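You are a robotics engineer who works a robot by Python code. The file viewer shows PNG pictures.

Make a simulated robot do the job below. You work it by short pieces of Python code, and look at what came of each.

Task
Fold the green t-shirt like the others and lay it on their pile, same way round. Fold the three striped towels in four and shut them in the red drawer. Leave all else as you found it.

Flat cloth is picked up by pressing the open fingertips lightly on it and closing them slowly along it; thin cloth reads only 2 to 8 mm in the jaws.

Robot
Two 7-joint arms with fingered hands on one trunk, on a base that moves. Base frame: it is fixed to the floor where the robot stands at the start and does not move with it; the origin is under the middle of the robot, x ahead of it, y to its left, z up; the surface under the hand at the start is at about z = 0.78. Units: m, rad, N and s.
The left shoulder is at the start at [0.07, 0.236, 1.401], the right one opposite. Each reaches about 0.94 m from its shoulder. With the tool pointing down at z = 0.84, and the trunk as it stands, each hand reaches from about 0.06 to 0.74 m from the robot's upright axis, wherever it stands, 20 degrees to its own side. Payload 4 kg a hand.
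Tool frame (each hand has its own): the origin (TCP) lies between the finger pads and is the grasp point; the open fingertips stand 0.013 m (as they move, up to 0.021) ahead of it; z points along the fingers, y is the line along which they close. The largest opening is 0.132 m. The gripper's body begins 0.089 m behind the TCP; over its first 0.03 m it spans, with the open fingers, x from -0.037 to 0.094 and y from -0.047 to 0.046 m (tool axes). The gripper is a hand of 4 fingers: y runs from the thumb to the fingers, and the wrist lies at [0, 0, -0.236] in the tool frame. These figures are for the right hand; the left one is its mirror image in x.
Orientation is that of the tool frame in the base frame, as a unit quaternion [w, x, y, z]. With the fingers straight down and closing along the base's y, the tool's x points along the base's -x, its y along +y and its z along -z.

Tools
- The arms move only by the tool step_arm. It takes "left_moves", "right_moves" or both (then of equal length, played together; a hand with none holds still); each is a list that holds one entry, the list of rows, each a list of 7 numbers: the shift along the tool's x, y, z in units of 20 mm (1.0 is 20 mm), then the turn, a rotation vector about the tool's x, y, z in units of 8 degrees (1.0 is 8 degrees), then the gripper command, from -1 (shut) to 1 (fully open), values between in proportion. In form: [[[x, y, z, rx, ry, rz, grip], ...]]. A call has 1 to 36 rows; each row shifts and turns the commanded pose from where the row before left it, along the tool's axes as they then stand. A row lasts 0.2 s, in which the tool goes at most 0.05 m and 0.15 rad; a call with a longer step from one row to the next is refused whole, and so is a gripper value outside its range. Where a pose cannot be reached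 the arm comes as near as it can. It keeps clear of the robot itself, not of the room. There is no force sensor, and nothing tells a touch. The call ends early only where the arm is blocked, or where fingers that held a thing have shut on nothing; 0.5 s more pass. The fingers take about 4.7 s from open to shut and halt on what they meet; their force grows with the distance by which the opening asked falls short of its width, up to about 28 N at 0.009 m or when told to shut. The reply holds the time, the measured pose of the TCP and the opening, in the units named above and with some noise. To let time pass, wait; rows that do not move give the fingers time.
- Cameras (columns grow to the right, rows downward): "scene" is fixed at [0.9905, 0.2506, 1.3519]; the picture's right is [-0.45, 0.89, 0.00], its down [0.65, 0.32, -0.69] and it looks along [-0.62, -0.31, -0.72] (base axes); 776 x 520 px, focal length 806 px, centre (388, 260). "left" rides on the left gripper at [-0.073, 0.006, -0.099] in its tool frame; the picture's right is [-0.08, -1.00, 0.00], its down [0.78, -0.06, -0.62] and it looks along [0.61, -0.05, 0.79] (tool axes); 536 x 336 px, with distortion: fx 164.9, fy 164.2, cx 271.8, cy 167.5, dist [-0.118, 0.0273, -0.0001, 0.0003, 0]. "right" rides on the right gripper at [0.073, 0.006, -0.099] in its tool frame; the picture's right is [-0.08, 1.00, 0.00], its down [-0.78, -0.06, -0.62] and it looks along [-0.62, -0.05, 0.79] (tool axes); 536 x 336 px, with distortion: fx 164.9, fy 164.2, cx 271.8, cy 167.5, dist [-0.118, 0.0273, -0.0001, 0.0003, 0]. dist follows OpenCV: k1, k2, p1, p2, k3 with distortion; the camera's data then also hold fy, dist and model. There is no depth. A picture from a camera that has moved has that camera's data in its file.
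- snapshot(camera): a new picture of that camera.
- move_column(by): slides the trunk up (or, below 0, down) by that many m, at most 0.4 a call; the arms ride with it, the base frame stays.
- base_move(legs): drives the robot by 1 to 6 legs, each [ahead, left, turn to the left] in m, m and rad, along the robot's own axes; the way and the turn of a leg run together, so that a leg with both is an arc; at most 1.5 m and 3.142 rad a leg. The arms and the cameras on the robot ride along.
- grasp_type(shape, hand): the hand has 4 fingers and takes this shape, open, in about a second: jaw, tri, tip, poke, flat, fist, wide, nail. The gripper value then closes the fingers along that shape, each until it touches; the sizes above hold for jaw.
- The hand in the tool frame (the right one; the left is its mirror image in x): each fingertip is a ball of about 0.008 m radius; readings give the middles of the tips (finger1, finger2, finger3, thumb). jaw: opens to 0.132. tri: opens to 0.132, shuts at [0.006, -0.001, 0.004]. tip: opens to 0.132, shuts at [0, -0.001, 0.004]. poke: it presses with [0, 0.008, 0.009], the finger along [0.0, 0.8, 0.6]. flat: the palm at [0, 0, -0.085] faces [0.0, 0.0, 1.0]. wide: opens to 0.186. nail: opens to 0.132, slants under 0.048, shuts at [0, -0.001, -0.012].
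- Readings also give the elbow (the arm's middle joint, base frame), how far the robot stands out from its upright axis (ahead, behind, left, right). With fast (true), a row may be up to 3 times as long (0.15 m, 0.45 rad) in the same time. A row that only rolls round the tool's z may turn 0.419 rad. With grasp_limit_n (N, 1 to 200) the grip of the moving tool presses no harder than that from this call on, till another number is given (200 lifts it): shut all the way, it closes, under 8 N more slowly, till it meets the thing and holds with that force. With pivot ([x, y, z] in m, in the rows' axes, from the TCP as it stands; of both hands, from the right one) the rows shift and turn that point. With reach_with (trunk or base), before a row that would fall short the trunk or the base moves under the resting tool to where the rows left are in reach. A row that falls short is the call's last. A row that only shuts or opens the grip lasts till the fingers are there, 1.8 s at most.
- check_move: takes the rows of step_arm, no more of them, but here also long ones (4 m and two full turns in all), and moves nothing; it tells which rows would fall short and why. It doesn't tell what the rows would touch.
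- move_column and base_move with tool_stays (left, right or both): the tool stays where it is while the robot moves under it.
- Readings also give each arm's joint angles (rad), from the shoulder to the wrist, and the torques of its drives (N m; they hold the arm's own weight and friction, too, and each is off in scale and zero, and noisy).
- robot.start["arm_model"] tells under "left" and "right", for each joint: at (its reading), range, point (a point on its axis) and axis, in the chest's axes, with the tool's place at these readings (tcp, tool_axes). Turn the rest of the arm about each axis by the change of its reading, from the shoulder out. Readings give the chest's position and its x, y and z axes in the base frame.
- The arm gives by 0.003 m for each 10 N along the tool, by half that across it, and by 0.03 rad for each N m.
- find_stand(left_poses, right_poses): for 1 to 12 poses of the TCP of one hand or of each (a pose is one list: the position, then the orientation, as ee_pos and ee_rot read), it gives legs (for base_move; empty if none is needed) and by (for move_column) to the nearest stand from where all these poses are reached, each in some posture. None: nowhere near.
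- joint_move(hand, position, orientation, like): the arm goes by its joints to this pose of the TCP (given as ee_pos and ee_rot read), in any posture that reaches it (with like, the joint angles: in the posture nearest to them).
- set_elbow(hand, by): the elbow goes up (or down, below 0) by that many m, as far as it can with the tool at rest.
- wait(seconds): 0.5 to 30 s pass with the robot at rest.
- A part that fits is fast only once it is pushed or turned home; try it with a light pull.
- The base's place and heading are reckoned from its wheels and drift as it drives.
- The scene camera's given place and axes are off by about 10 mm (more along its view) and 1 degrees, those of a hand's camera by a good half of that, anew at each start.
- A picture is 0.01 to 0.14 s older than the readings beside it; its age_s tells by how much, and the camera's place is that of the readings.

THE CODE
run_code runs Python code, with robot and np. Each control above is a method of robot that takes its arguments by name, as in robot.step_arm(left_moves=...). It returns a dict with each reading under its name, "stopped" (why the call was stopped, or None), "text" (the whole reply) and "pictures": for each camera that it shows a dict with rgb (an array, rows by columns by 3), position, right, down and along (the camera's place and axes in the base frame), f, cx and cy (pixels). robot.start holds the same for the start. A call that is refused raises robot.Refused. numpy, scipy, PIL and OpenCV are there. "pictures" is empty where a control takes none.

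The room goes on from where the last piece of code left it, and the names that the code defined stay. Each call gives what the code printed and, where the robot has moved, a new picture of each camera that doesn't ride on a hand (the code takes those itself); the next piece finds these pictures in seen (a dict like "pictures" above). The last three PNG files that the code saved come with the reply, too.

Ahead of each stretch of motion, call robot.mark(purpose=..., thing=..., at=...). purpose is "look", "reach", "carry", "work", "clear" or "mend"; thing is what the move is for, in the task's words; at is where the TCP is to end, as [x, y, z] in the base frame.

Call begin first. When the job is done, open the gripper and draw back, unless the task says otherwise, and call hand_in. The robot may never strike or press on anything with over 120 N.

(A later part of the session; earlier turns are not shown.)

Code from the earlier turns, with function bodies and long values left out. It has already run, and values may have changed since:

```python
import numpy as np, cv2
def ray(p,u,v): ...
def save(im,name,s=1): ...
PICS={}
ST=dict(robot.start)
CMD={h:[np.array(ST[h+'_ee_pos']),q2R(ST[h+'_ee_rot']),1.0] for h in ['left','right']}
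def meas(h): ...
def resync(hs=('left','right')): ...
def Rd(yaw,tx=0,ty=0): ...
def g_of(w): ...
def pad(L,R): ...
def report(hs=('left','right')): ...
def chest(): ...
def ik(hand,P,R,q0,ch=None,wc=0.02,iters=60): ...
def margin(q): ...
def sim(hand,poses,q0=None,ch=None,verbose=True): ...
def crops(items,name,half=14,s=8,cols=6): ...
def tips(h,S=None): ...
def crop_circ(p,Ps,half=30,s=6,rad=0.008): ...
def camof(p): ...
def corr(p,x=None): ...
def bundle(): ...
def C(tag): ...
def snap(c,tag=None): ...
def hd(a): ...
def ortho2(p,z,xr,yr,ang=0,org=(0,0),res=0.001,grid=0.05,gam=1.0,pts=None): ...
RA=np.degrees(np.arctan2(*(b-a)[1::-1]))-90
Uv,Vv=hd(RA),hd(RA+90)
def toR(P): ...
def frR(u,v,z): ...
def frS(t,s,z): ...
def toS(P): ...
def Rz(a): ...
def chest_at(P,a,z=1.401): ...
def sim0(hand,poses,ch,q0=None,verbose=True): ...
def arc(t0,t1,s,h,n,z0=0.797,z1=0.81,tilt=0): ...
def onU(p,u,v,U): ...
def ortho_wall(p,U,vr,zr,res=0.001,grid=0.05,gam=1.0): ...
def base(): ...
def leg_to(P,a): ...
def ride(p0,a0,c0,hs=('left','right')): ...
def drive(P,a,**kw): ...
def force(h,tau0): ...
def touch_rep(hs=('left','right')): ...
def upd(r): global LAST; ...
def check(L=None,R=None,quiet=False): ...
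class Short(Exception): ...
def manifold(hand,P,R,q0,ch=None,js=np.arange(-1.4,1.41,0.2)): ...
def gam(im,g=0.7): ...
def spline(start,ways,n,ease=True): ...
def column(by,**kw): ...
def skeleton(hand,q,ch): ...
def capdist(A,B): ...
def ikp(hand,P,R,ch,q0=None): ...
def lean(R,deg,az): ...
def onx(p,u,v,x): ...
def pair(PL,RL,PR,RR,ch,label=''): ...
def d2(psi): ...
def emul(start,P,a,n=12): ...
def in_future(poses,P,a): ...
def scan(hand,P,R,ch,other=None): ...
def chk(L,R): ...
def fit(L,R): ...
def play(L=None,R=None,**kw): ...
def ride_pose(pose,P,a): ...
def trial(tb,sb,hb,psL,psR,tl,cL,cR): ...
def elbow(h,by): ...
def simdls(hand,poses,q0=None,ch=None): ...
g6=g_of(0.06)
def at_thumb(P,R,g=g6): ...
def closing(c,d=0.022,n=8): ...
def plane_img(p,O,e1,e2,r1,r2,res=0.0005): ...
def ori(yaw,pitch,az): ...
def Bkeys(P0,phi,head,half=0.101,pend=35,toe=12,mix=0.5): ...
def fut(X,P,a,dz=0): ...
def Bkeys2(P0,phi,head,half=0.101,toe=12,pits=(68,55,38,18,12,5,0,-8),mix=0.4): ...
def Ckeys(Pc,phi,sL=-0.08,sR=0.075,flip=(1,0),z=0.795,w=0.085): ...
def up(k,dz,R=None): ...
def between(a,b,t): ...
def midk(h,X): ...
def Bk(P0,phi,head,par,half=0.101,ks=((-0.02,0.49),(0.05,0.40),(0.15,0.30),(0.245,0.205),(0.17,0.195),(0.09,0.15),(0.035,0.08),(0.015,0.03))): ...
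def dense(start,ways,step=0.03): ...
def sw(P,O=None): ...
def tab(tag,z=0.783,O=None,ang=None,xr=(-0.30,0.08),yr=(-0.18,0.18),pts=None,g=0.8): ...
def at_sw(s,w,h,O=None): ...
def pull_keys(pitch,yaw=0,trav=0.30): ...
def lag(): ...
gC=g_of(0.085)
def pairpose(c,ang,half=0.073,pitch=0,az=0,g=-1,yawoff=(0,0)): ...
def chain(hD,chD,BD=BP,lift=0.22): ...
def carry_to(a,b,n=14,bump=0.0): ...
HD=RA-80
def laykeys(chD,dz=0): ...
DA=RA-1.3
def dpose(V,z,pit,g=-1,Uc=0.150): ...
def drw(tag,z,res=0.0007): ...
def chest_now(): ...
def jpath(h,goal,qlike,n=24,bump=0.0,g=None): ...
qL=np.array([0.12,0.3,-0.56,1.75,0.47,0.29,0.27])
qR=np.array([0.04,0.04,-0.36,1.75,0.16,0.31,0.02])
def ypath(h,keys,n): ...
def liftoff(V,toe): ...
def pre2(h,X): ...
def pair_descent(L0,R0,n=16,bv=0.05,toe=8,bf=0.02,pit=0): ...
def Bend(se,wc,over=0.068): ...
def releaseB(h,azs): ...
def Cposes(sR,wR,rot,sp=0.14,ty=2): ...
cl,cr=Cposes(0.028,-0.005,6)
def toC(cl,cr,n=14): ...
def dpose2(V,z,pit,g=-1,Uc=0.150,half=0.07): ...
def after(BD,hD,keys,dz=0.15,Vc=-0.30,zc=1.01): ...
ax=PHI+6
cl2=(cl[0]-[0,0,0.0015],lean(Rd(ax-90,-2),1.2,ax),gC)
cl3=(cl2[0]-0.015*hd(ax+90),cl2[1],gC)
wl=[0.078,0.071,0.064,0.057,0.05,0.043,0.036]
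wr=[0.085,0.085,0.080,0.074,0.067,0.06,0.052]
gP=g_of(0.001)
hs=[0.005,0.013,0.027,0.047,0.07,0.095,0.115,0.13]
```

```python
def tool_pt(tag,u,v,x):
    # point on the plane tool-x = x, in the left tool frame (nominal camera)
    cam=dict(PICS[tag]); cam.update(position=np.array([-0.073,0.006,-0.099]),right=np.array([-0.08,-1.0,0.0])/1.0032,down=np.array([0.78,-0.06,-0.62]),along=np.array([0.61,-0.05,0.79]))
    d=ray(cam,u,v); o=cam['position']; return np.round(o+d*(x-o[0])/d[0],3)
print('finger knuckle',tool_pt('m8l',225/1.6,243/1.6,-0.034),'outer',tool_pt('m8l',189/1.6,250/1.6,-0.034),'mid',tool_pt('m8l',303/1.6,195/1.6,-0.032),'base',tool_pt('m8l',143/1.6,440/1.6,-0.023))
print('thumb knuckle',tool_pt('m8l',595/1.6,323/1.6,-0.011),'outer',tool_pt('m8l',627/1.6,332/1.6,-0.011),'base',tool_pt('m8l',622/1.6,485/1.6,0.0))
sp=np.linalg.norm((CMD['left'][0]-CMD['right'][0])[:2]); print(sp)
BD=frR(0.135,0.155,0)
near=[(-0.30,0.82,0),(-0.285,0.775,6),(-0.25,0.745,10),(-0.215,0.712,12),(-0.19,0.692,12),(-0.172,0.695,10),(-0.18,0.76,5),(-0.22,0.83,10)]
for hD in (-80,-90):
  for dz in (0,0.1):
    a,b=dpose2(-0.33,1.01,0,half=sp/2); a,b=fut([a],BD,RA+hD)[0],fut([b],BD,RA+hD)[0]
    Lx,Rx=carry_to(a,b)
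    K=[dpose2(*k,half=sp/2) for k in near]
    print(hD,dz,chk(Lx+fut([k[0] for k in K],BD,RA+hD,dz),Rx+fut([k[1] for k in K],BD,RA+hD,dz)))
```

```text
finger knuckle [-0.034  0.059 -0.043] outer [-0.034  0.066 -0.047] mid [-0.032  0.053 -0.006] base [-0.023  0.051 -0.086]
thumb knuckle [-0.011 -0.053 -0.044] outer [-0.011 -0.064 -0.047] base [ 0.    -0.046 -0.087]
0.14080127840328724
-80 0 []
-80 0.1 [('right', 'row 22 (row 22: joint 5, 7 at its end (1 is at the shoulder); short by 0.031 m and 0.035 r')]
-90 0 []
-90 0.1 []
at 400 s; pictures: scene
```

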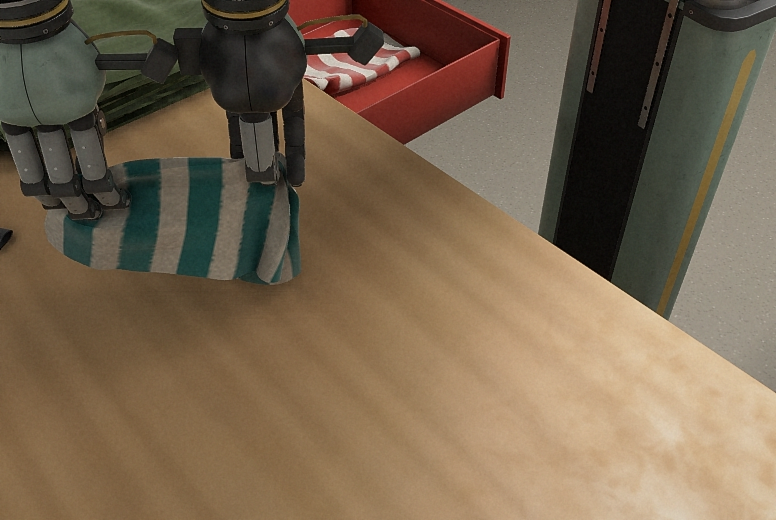

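```python
def setg(X,g): return [(p,Rm,g) for p,Rm,_ in X]
a,b=dpose2(-0.33,1.01,0,half=sp/2); a,b=fut([a],BD,HD)[0],fut([b],BD,HD)[0]
Lx,Rx=carry_to(a,b)
robot.mark(purpose='carry',thing='teal striped towel',at=[float(x) for x in frR(0.152,-0.195,0.692)])
play(setg(Lx,gP),setg(Rx,gP)); drive(BD,HD); resync()
for c in ('left','right','scene'): snap(c,'tj'+c[0])
def drw(tag,z): return ortho2(C(tag),z,(-0.05,0.40),(-0.50,-0.02),ang=RA,res=0.001,gam=0.8)
save(np.vstack([np.hstack([drw('tjl',z),drw('tjr',z)]) for z in (0.657,0.74)]),'a.png',1.4)
save(np.vstack([gam(PICS['tjl']['rgb'],0.8),gam(PICS['tjr']['rgb'],0.8)]),'b.png',1.4)
```

```text
left [ 0.603  -0.1661  1.0108] err mm [-2.6 -1.2  0.8] rot err deg [ 0.4  0.2 -0.3] w 0.0 q [ 1.52  0.18 -1.91  1.55 -1.2  -0.03 -0.4 ]
right [ 0.5103 -0.27    1.0102] err mm [-1.7  0.1  0.2] rot err deg [-0.2 -0.2  0.3] w 0.0032 q [ 1.44  0.58 -1.8   1.85 -1.27 -0.2   3.01]
base [0.135 0.148 0.   ] -101.93 wanted [0.135 0.155 0.   ] -100.87
left [ 0.0791 -0.3906  1.0105] err mm [3.7 1.8 0.5] rot err deg [-0.  -0.4  0. ] w 0.0 q [ 1.52  0.18 -1.91  1.56 -1.19 -0.03 -0.39]
right [-0.0486 -0.3368  1.0101] err mm [5.3 0.1 0.1] rot err deg [-0.2 -0.1  0.9] w 0.0031 q [ 1.44  0.58 -1.8   1.85 -1.27 -0.2   3.01]
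at 409 s; pictures: scene, a.png, b.png
```

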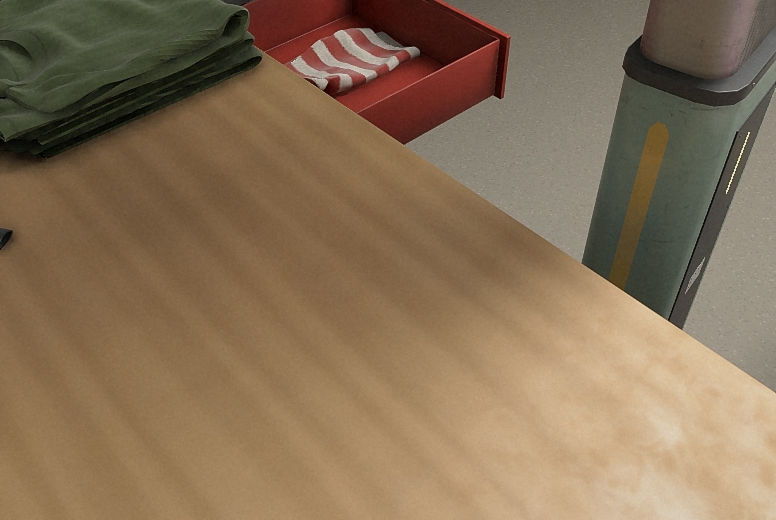

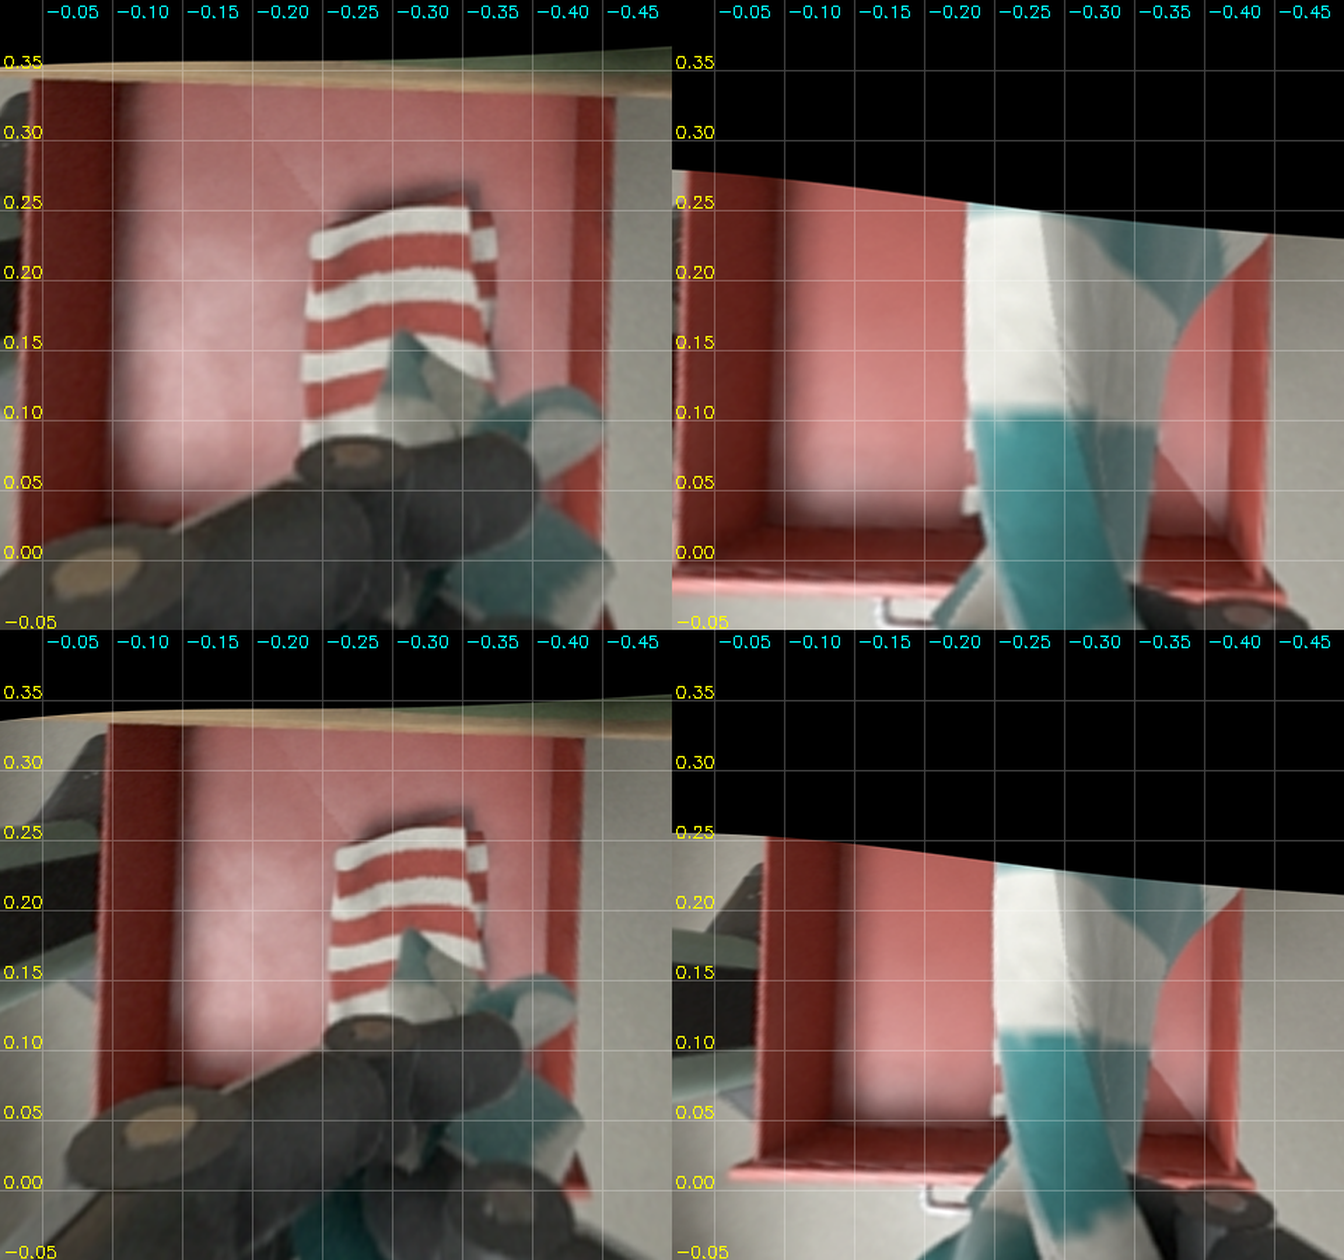

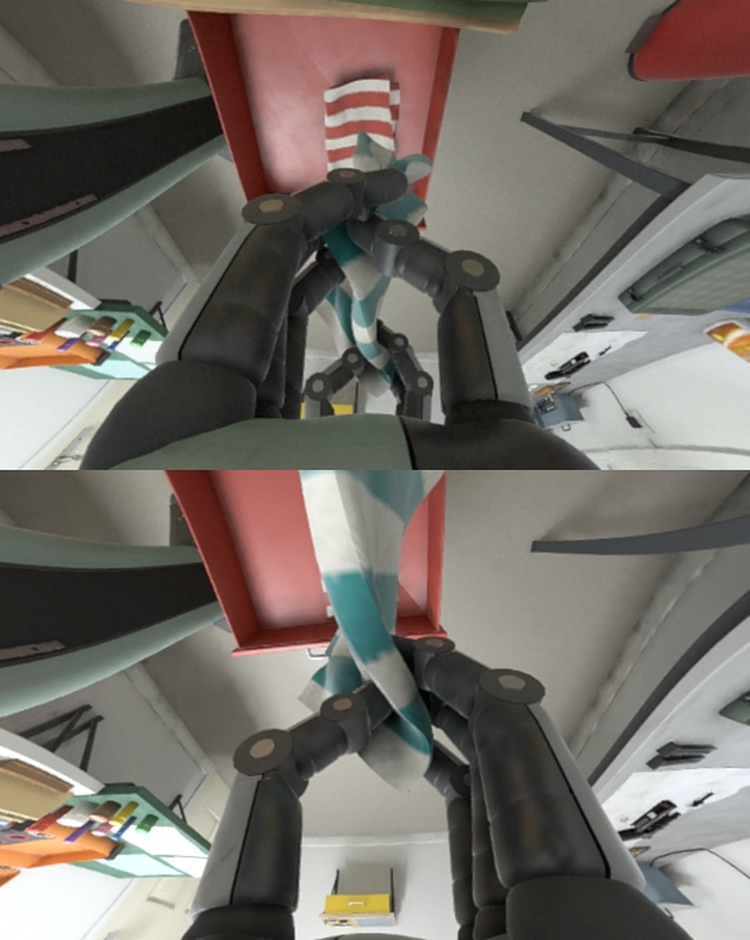

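```python
CMD['left'][2]=CMD['right'][2]=gP
def dk(V,z,pit,g=gP,dzR=0,dvR=-0.012):
    a,b=dpose2(V,z,pit,g,half=sp/2); return a,(b[0]+[0,0,dzR]+dvR*Vv,b[1],g)
down=[dk(-0.338,0.90,2,dzR=-0.006,dvR=-0.006),dk(-0.335,0.80,6,dzR=-0.012)]
lay=[dk(-0.325,0.777,10,dzR=-0.013),dk(-0.29,0.767,14,dzR=-0.013),dk(-0.255,0.753,15,dzR=-0.012),dk(-0.225,0.728,15,dzR=-0.008),dk(-0.204,0.704,14,dzR=-0.003),dk(-0.194,0.692,13)]
A1=spline(CMD['left'],[k[0] for k in down],8);B1=spline(CMD['right'],[k[1] for k in down],8)
A2=spline(A1[-1],[k[0] for k in lay],14);B2=spline(B1[-1],[k[1] for k in lay],14)
rel=[dk(-0.176,0.695,10),dk(-0.18,0.76,5),dk(-0.22,0.83,10)]
c=chk(A1+A2+[k[0] for k in rel],B1+B2+[k[1] for k in rel]); print(c)
print('left camera U',max(toR(x[0]+x[1]@np.array([-0.096,0.006,-0.11]))[0] for x in A1+A2))
if not c:
    play(A1+A2,B1+B2)
    for c in ('left','right','scene'): snap(c,'tk'+c[0])
    save(np.vstack([gam(PICS['tkl']['rgb'],0.6),gam(PICS['tkr']['rgb'],0.6)]),'b.png',1.8); save(gam(PICS['tks']['rgb'][0:170,220:540],0.7),'a.png',3.5)
```

```text
[]
left camera U 0.323
left [ 0.1388 -0.2612  0.6923] err mm [0.3 1.  0.3] rot err deg [-0.   0.1 -0.2] w 0.0 q [ 0.84  0.16 -2.21  1.25 -0.43 -0.63 -0.76]
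right [ 0.0063 -0.2207  0.6927] err mm [ 2.5 -0.5  0.7] rot err deg [-0.3 -0.   0.2] w 0.0031 q [ 0.75  0.35 -2.07  1.36 -0.42 -0.77  2.54]
at 414 s; pictures: scene, b.png, a.png
```

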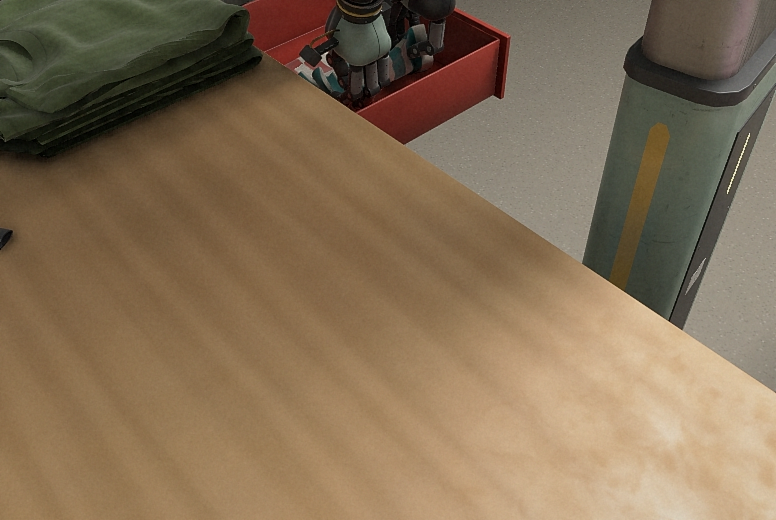

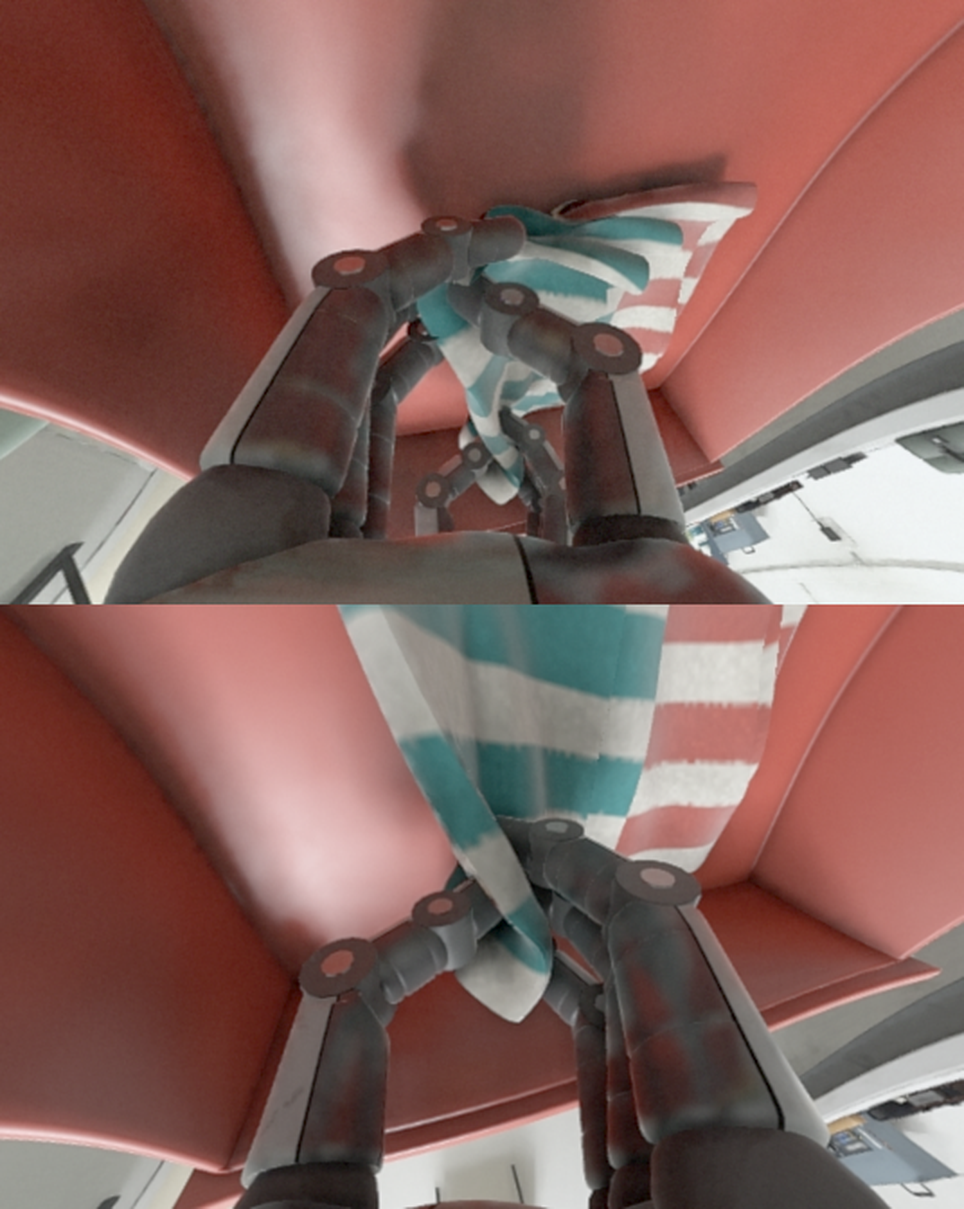

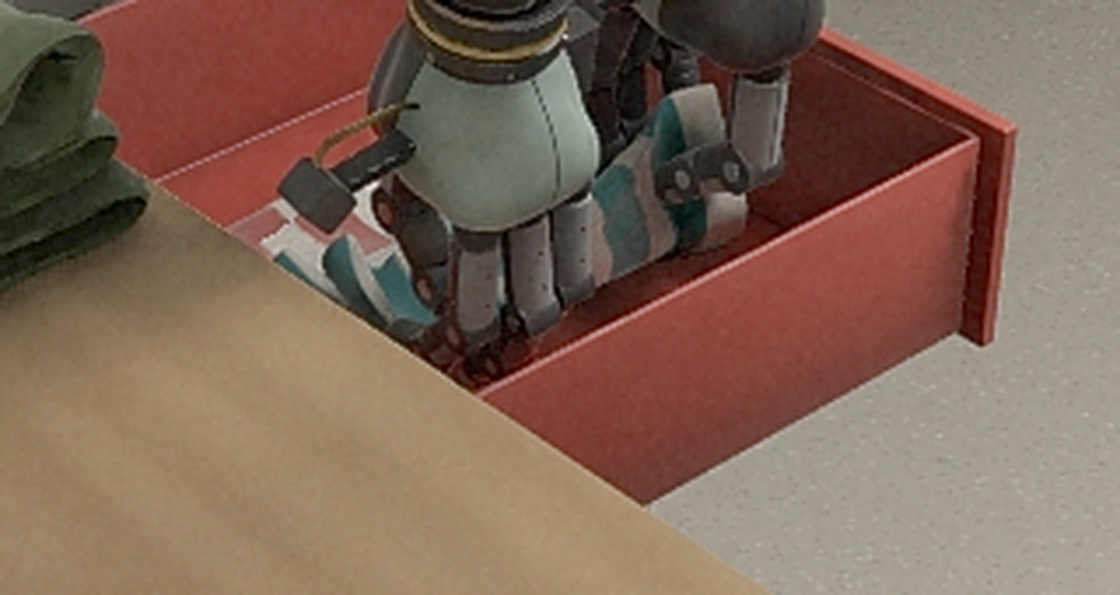

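```python
g3=g_of(0.032)
rel=[dk(-0.194,0.692,13,g_of(0.015)),dk(-0.193,0.692,13,g3),dk(-0.190,0.692,12,g3,dvR=-0.009),dk(-0.181,0.694,9,g3,dvR=-0.004),dk(-0.173,0.703,6,g3,dvR=0),dk(-0.163,0.715,4,g3,dvR=0.002),dk(-0.154,0.728,4,g3,dvR=0.002),dk(-0.152,0.758,4,g3,dvR=0),dk(-0.17,0.795,8,g_of(0.04),dvR=0),dk(-0.20,0.825,14,g_of(0.045),dvR=0),dk(-0.235,0.845,18,g_of(0.045),dvR=0)]
A=[(k[0][0]-0.002*Uv,)+k[0][1:] for k in rel];B=[k[1] for k in rel]
c=chk(A,B); print(c)
if not c:
    robot.mark(purpose='clear',thing='teal striped towel',at=[float(x) for x in (A[-1][0]+B[-1][0])/2])
    play(A,B)
    for c in ('left','right','scene'): snap(c,'tl'+c[0])
    save(np.vstack([gam(PICS['tll']['rgb'],0.7),gam(PICS['tlr']['rgb'],0.7)]),'b.png',1.8); save(gam(PICS['tls']['rgb'][0:170,220:540],0.7),'a.png',3.5)
```

```text
[]
left [ 0.123  -0.2998  0.8449] err mm [ 1.9 -0.4 -0.1] rot err deg [-0.1  0.1  0.1] w 0.0439 q [ 1.08  0.32 -2.04  1.74 -0.79 -0.83 -0.52]
right [-0.0058 -0.248   0.8435] err mm [ 1.6 -1.  -1.5] rot err deg [-0.2  0.2  0.2] w 0.0445 q [ 0.73  0.59 -1.64  1.85 -0.9  -1.1   2.65]
at 417 s; pictures: scene, b.png, a.png
```

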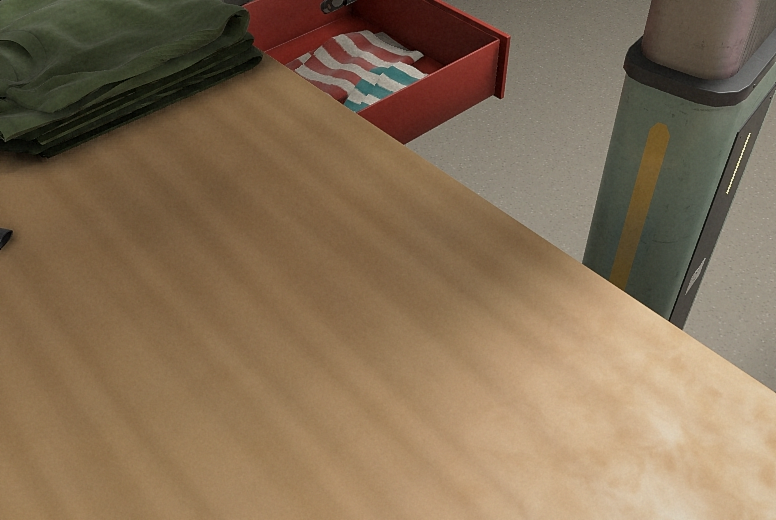

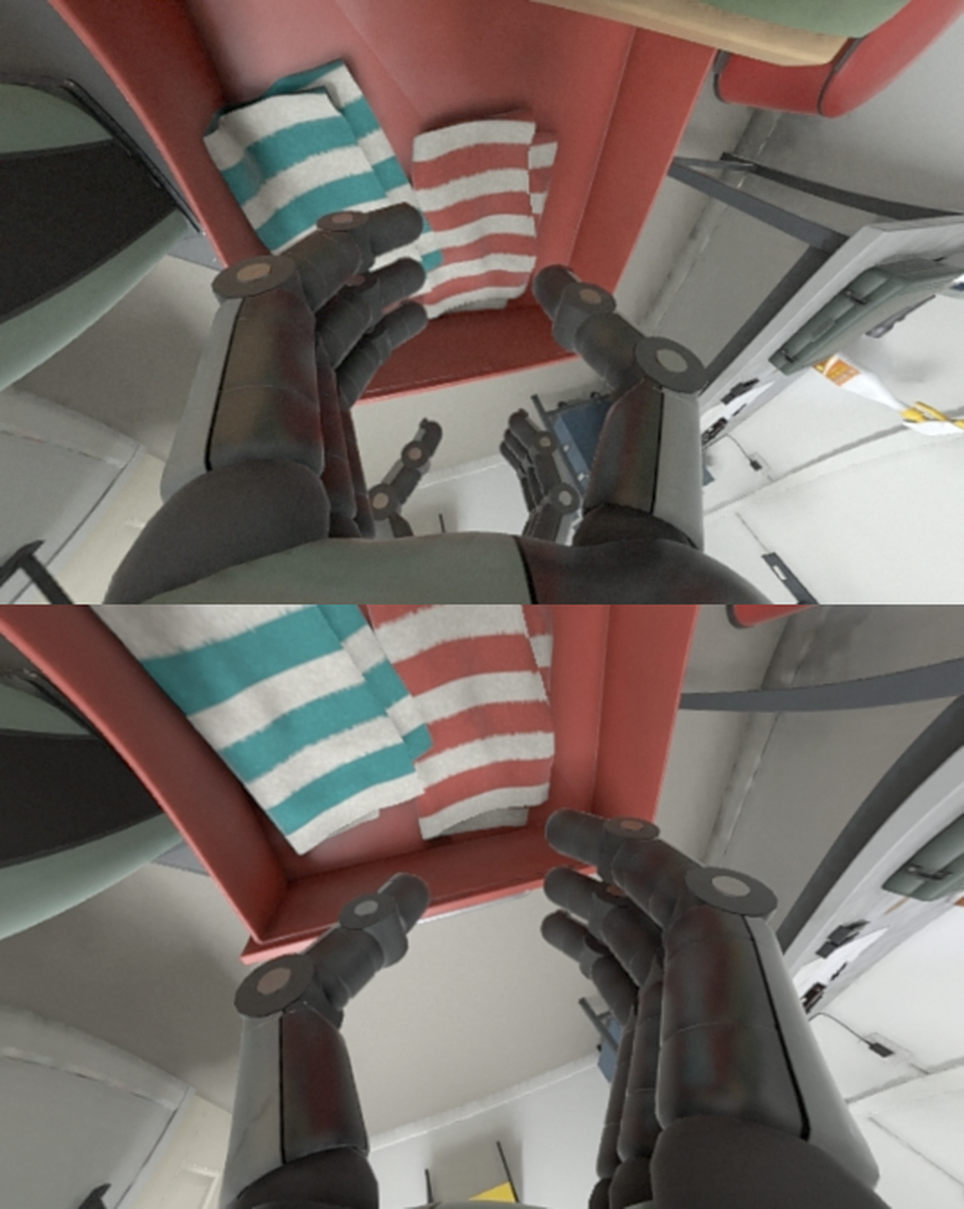

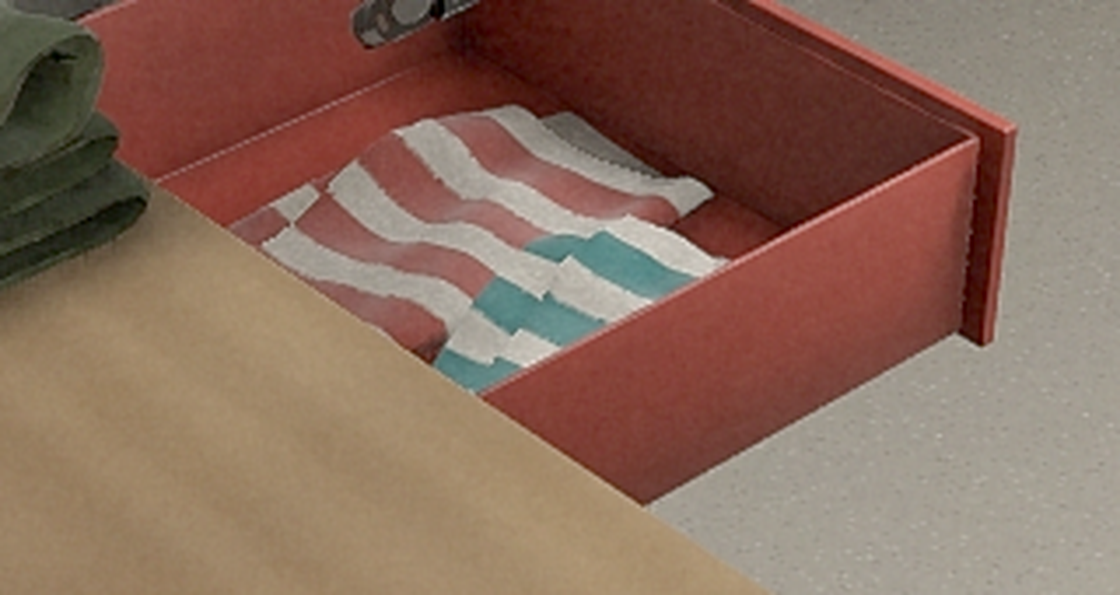

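```python
def drw(tag,z,res=0.0007): return ortho2(C(tag),z,(-0.01,0.34),(-0.45,-0.05),ang=RA,res=res,gam=0.7)
save(np.hstack([drw('tll',0.672),drw('tlr',0.672)]),'a.png',1.35)
save(cv2.resize(gam(PICS['tll']['rgb'][20:160,100:260],0.6),None,fx=7,fy=7,interpolation=cv2.INTER_CUBIC),'b.png')
```

```text
at 417 s; pictures: a.png, b.png
```

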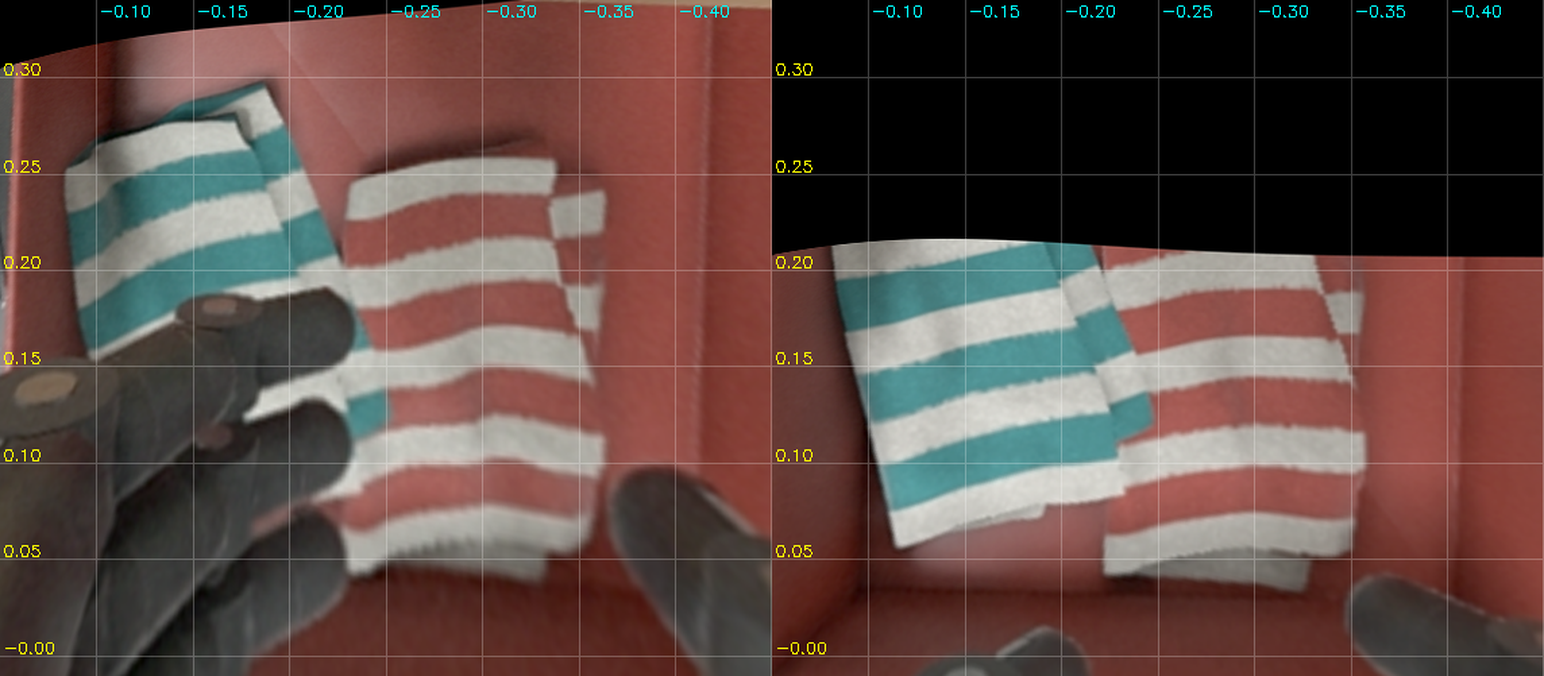

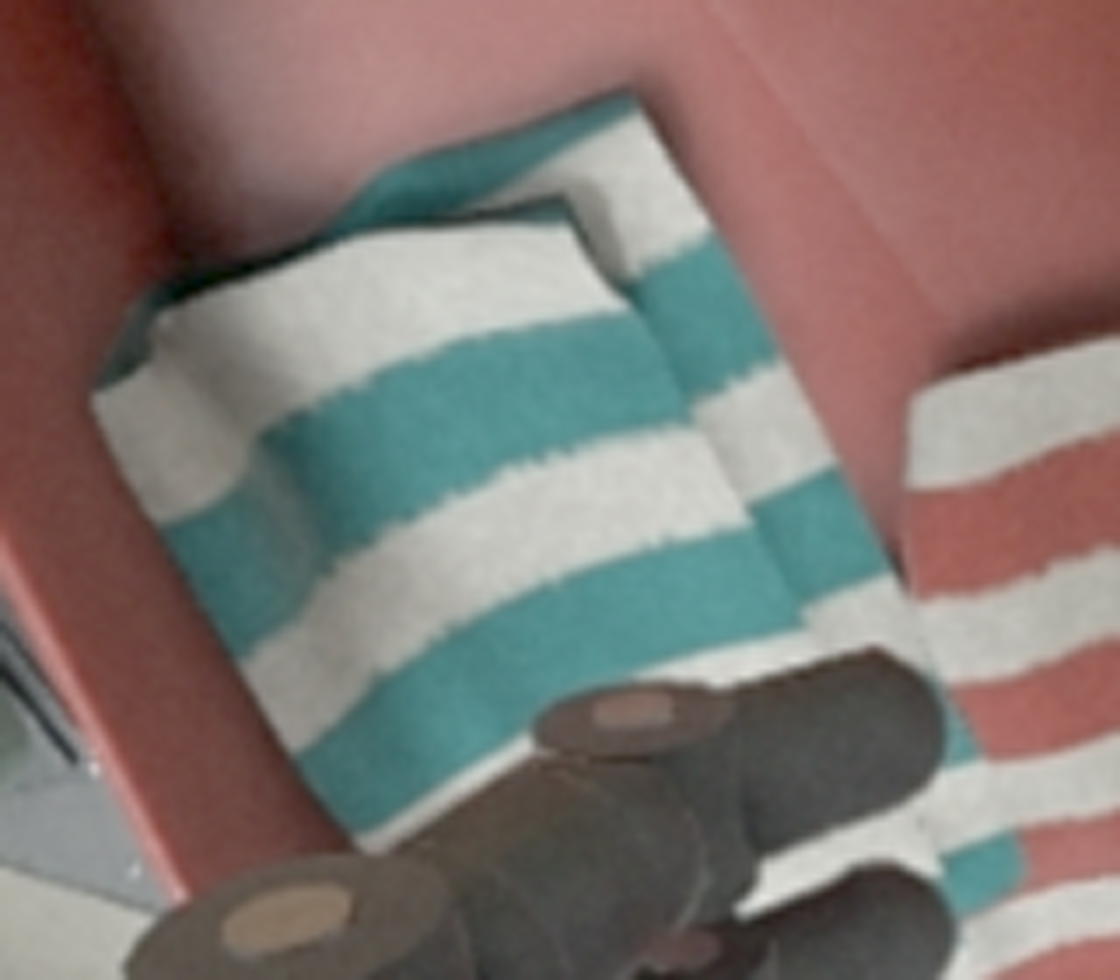

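```python
resync(); CMD['left'][2]=CMD['right'][2]=g_of(0.045)
ch=chest_now()
for (u,v,a) in ((0.20,0.17,8),(0.21,0.17,8),(0.22,0.16,8),(0.20,0.17,0)):
    Pb=frR(u,v,0); chf=(Pb+[0,0,1.45],Rz(RA+a))
    for pit in (125,130):
        out=[]
        for h,V,toe,q0 in (('left',0.365,-12,qL),('right',0.165,12,qR)):
            k=at_thumb(frR(0.915,V,1.075),Rd(RA+toe,-pit)); q,e1,e2=ik(h,k[0],k[1],q0,chf,iters=100); out.append((np.round(q,2).tolist(),round(e1,4)))
        print((u,v,a),pit,out)
print(toR(C('t1l')['position']))
save(np.hstack([ortho_wall(C(t),0.895,(0.1,0.5),(1.05,1.36),res=0.001) for t in ('t1l','t4l')]),'b.png',1.5)
```

```text
(0.2, 0.17, 8) 125 [([0.4, 0.05, -0.5, 0.77, 0.41, 1.0, 0.48], np.float64(0.0)), ([0.26, -0.07, -0.38, 0.94, 0.47, 0.94, 0.23], np.float64(0.0))]
(0.2, 0.17, 8) 130 [([0.48, -0.03, -0.39, 0.56, 0.32, 1.22, 0.41], np.float64(0.0)), ([0.3, -0.13, -0.22, 0.81, 0.25, 1.14, 0.08], np.float64(0.0))]
(0.21, 0.17, 8) 125 [([0.36, 0.07, -0.51, 0.84, 0.42, 0.98, 0.48], np.float64(0.0)), ([0.23, -0.06, -0.41, 0.97, 0.51, 0.93, 0.25], np.float64(0.0))]
(0.21, 0.17, 8) 130 [([0.44, -0.01, -0.43, 0.63, 0.41, 1.19, 0.48], np.float64(0.0)), ([0.26, -0.12, -0.24, 0.86, 0.26, 1.12, 0.07], np.float64(0.0))]
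(0.22, 0.16, 8) 125 [([0.33, 0.1, -0.51, 0.89, 0.42, 0.97, 0.49], np.float64(0.0)), ([0.21, -0.07, -0.44, 0.99, 0.54, 0.92, 0.26], np.float64(0.0))]
(0.22, 0.16, 8) 130 [([0.4, 0.02, -0.44, 0.7, 0.42, 1.16, 0.5], np.float64(0.0)), ([0.24, -0.13, -0.25, 0.88, 0.27, 1.12, 0.06], np.float64(0.0))]
(0.2, 0.17, 0) 125 [([0.28, 0.16, -0.42, 0.95, 0.48, 0.94, 0.52], np.float64(0.0)), ([0.34, -0.18, -0.36, 0.78, 0.25, 1.02, 0.07], np.float64(0.0))]
(0.2, 0.17, 0) 130 [([0.34, 0.09, -0.35, 0.78, 0.49, 1.13, 0.54], np.float64(0.0)), ([0.44, -0.22, -0.27, 0.56, 0.13, 1.23, -0.02], np.float64(0.0))]
[0.682 0.033 1.026]
at 417 s; pictures: b.png
```

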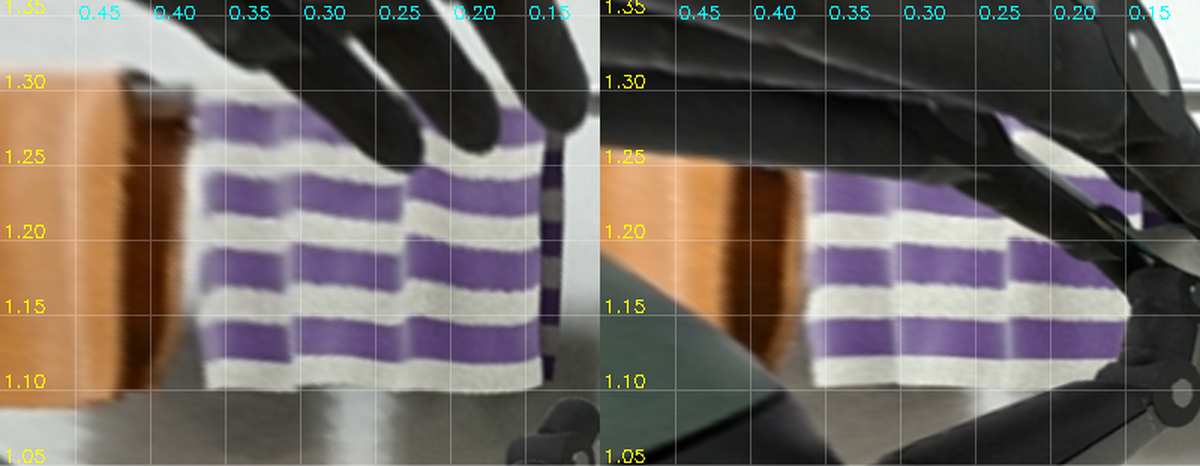

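```python
y0=DA+90; azl=RA-100; azr=RA-72
PLm=frR(0.285,-0.40,1.11); PRm=frR(0.07,-0.42,1.11)
A=ypath('left',[(CMD['left'][0],y0,18,DA-90,g_of(0.045)),(frR(0.25,-0.27,0.94),y0+8,22,DA-92,g6),(frR(0.31,-0.34,1.04),y0+(azl+360-y0)*0.45,42,azl+4,g6),(PLm,azl+360,60,azl,g6)],22)
B=ypath('right',[(CMD['right'][0],DA-90,18,DA-90,g_of(0.045)),(frR(0.06,-0.32,0.96),DA-82,38,DA-78,g6),(PRm,azr,60,azr,g6)],22)
c=chk(A,B); print(c,np.round(simdls('left',A)[-1],2),np.round(simdls('right',B)[-1],2))
for h,X in (('left',A),('right',B)):
    print([np.round(q,2) for q in [ik(h,X[-1][0],X[-1][1],qL*[1,0,1,1,0,-3,0],ch)[0]]])
```

```text
[] [ 0.79  0.82 -1.47  2.15  0.24 -1.02  1.08] [ 1.66  0.72 -2.57  2.23  0.57 -1.16  1.63]
[array([-0.07,  0.21, -0.43,  2.15,  0.04, -0.97,  0.17])]
[array([-0.18,  0.26, -0.34,  2.24,  0.17, -0.96,  0.13])]
at 417 s; pictures: scene
```

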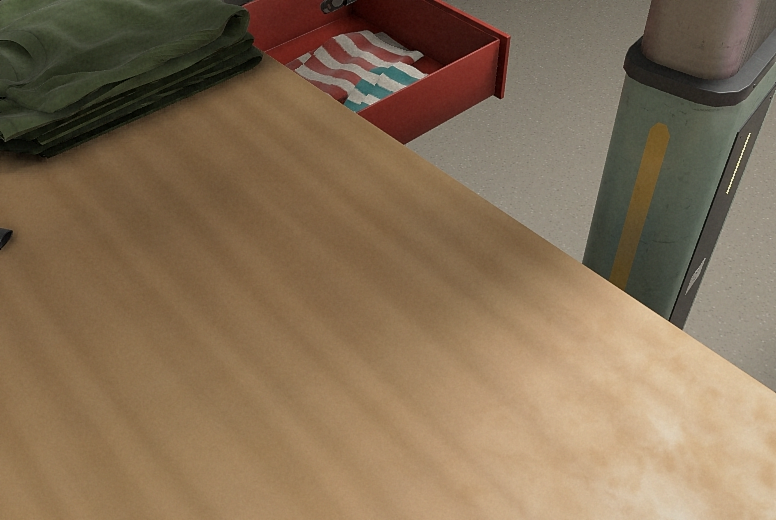

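```python
robot.mark(purpose='reach',thing='purple striped towel',at=[float(x) for x in frR(0.88,0.26,1.14)])
play(A,B)
for h in ('left','right'):
    ez=ST[h+'_elbow'][2]; print(h,ez)
    if ez>1.17: elbow(h,1.115-ez)
print(toR(ST['left_elbow']),toR(ST['right_elbow']))
HP=RA+5
drive(frR(0.20,0.163,0),HP); resync(); CMD['left'][2]=CMD['right'][2]=g6
for c in ('left','right','scene'): snap(c,'p0'+c[0])
save(np.vstack([gam(PICS['p0l']['rgb'],0.9),gam(PICS['p0r']['rgb'],0.9)]),'b.png',1.8)
print(toR(meas('left')[0]),toR(meas('right')[0]))
```

```text
left [ 0.1234 -0.4752  1.1107] err mm [-0.4  0.1  0.7] rot err deg [ 0.3  0.2 -0.2] w 0.0585 q [ 0.8   0.82 -1.48  2.16  0.25 -1.02  1.09]
right [-0.0857 -0.4178  1.1103] err mm [-1.5 -0.4  0.3] rot err deg [ 0.3 -0.2 -0.2] w 0.0592 q [ 1.43  0.88 -2.3   2.25  0.6  -1.13  1.36]
left 1.2733
left elbow [0.481, -0.0671, 1.1169] [-0.01  0.32 -0.53  2.16  0.09 -0.98  0.26] None
right 1.3971
right elbow [-0.147, 0.121, 1.115] [-0.18  0.29 -0.34  2.25  0.18 -0.96  0.15] None
[0.474 0.108 1.116] [-0.18   0.061  1.115]
base [0.198 0.164 0.   ] -14.9 wanted [0.2   0.163 0.   ] -15.87
left [ 8.089e-01 -1.000e-03  1.110e+00] err mm [2.9 0.7 0. ] rot err deg [ 0.1  0.1 -0.1] w 0.0585 q [-0.    0.32 -0.53  2.16  0.09 -0.98  0.27]
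right [ 0.7403 -0.2062  1.1094] err mm [ 2.9  0.2 -0.6] rot err deg [ 0.2  0.1 -0.4] w 0.0592 q [-0.18  0.29 -0.35  2.25  0.19 -0.96  0.15]
[0.756 0.287 1.11 ] [0.765 0.071 1.109]
at 434 s; pictures: scene, b.png
```

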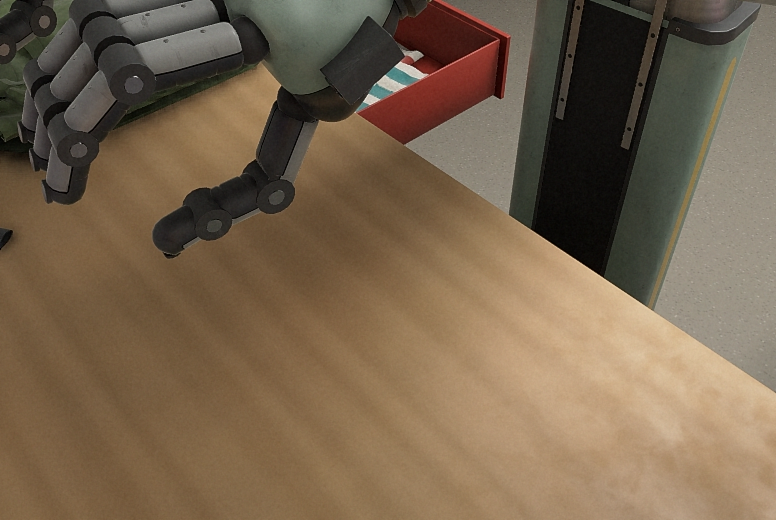

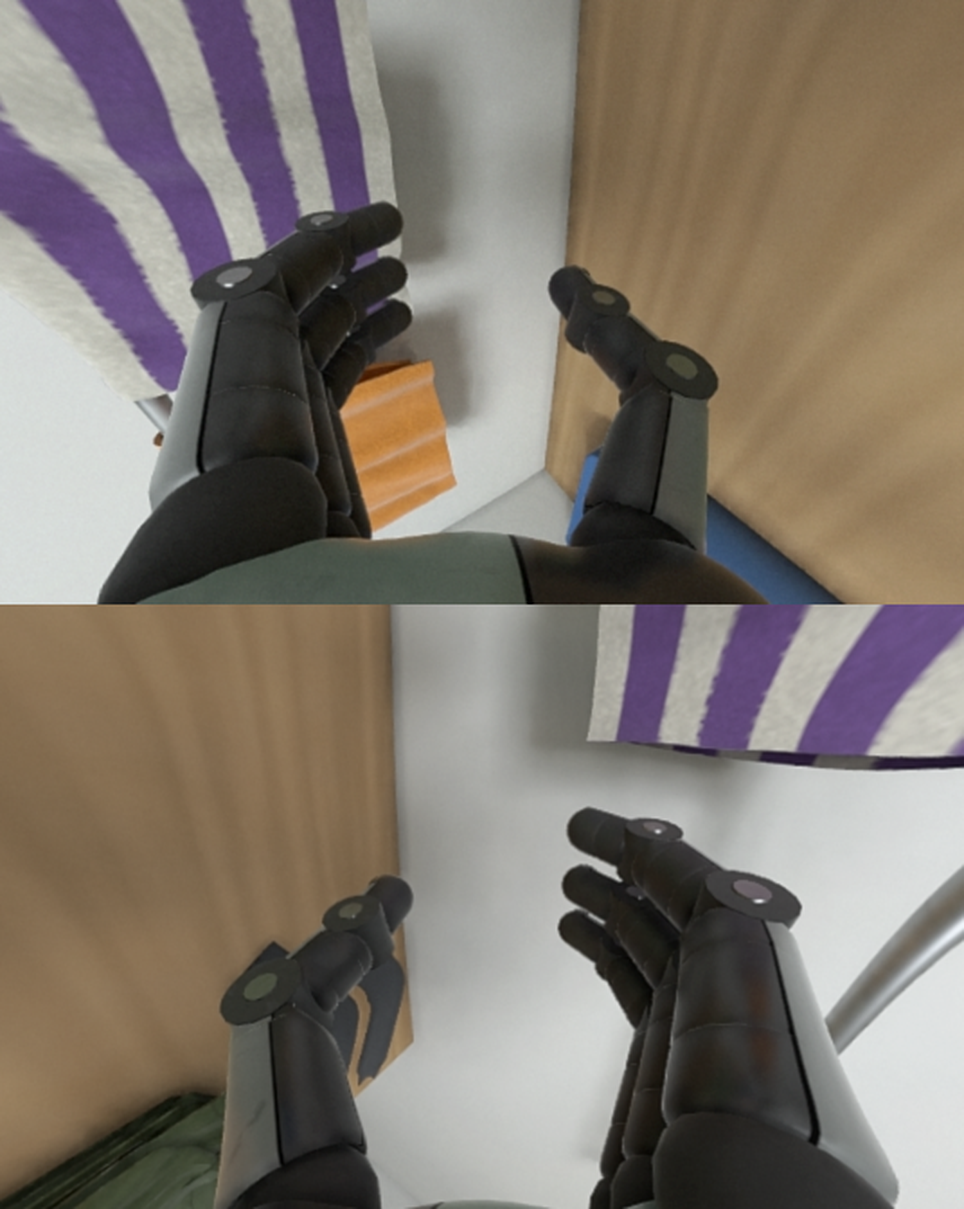

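```python
a=(frR(0.785,0.355,1.085),Rd(RA-12,-125),g6); b=(frR(0.785,0.155,1.085),Rd(RA+12,-125),g6)
RLg,RRg=Rd(RA-12,-128),Rd(RA+12,-128)
A=spline(CMD['left'],[a],10);B=spline(CMD['right'],[b],10)
fin=[at_thumb(frR(0.925,0.355,1.075),RLg),at_thumb(frR(0.925,0.355,1.12),RLg)],[at_thumb(frR(0.92,0.16,1.075),RRg),at_thumb(frR(0.92,0.16,1.12),RRg)]
c=chk(A+fin[0],B+fin[1]); print(c)
if not c:
    play(A,B)
    for c in ('left','right'): snap(c,'p1'+c[0])
    save(np.vstack([gam(PICS['p1l']['rgb'],0.9),gam(PICS['p1r']['rgb'],0.9)]),'b.png',2)
    save(np.vstack([np.hstack([ortho_wall(C(t),0.895,(0.08,0.48),(1.05,1.36),res=0.001) for t in ts]) for ts in (('p0l','p1l'),('p0r','p1r'))]),'a.png',1.4)
```

```text
[]
left [0.86   0.0513 1.0849] err mm [ 0.  -0.7 -0.1] rot err deg [ 0.  -0.3 -0.2] w 0.0586 q [ 0.04  0.16 -0.46  1.21  0.36  0.96  0.35]
right [ 0.7896 -0.1355  1.0857] err mm [ 0.9 -0.6  0.7] rot err deg [-0.  -0.1  0. ] w 0.0592 q [-0.02 -0.04 -0.47  1.21  0.48  0.96  0.15]
at 437 s; pictures: scene, b.png, a.png
```

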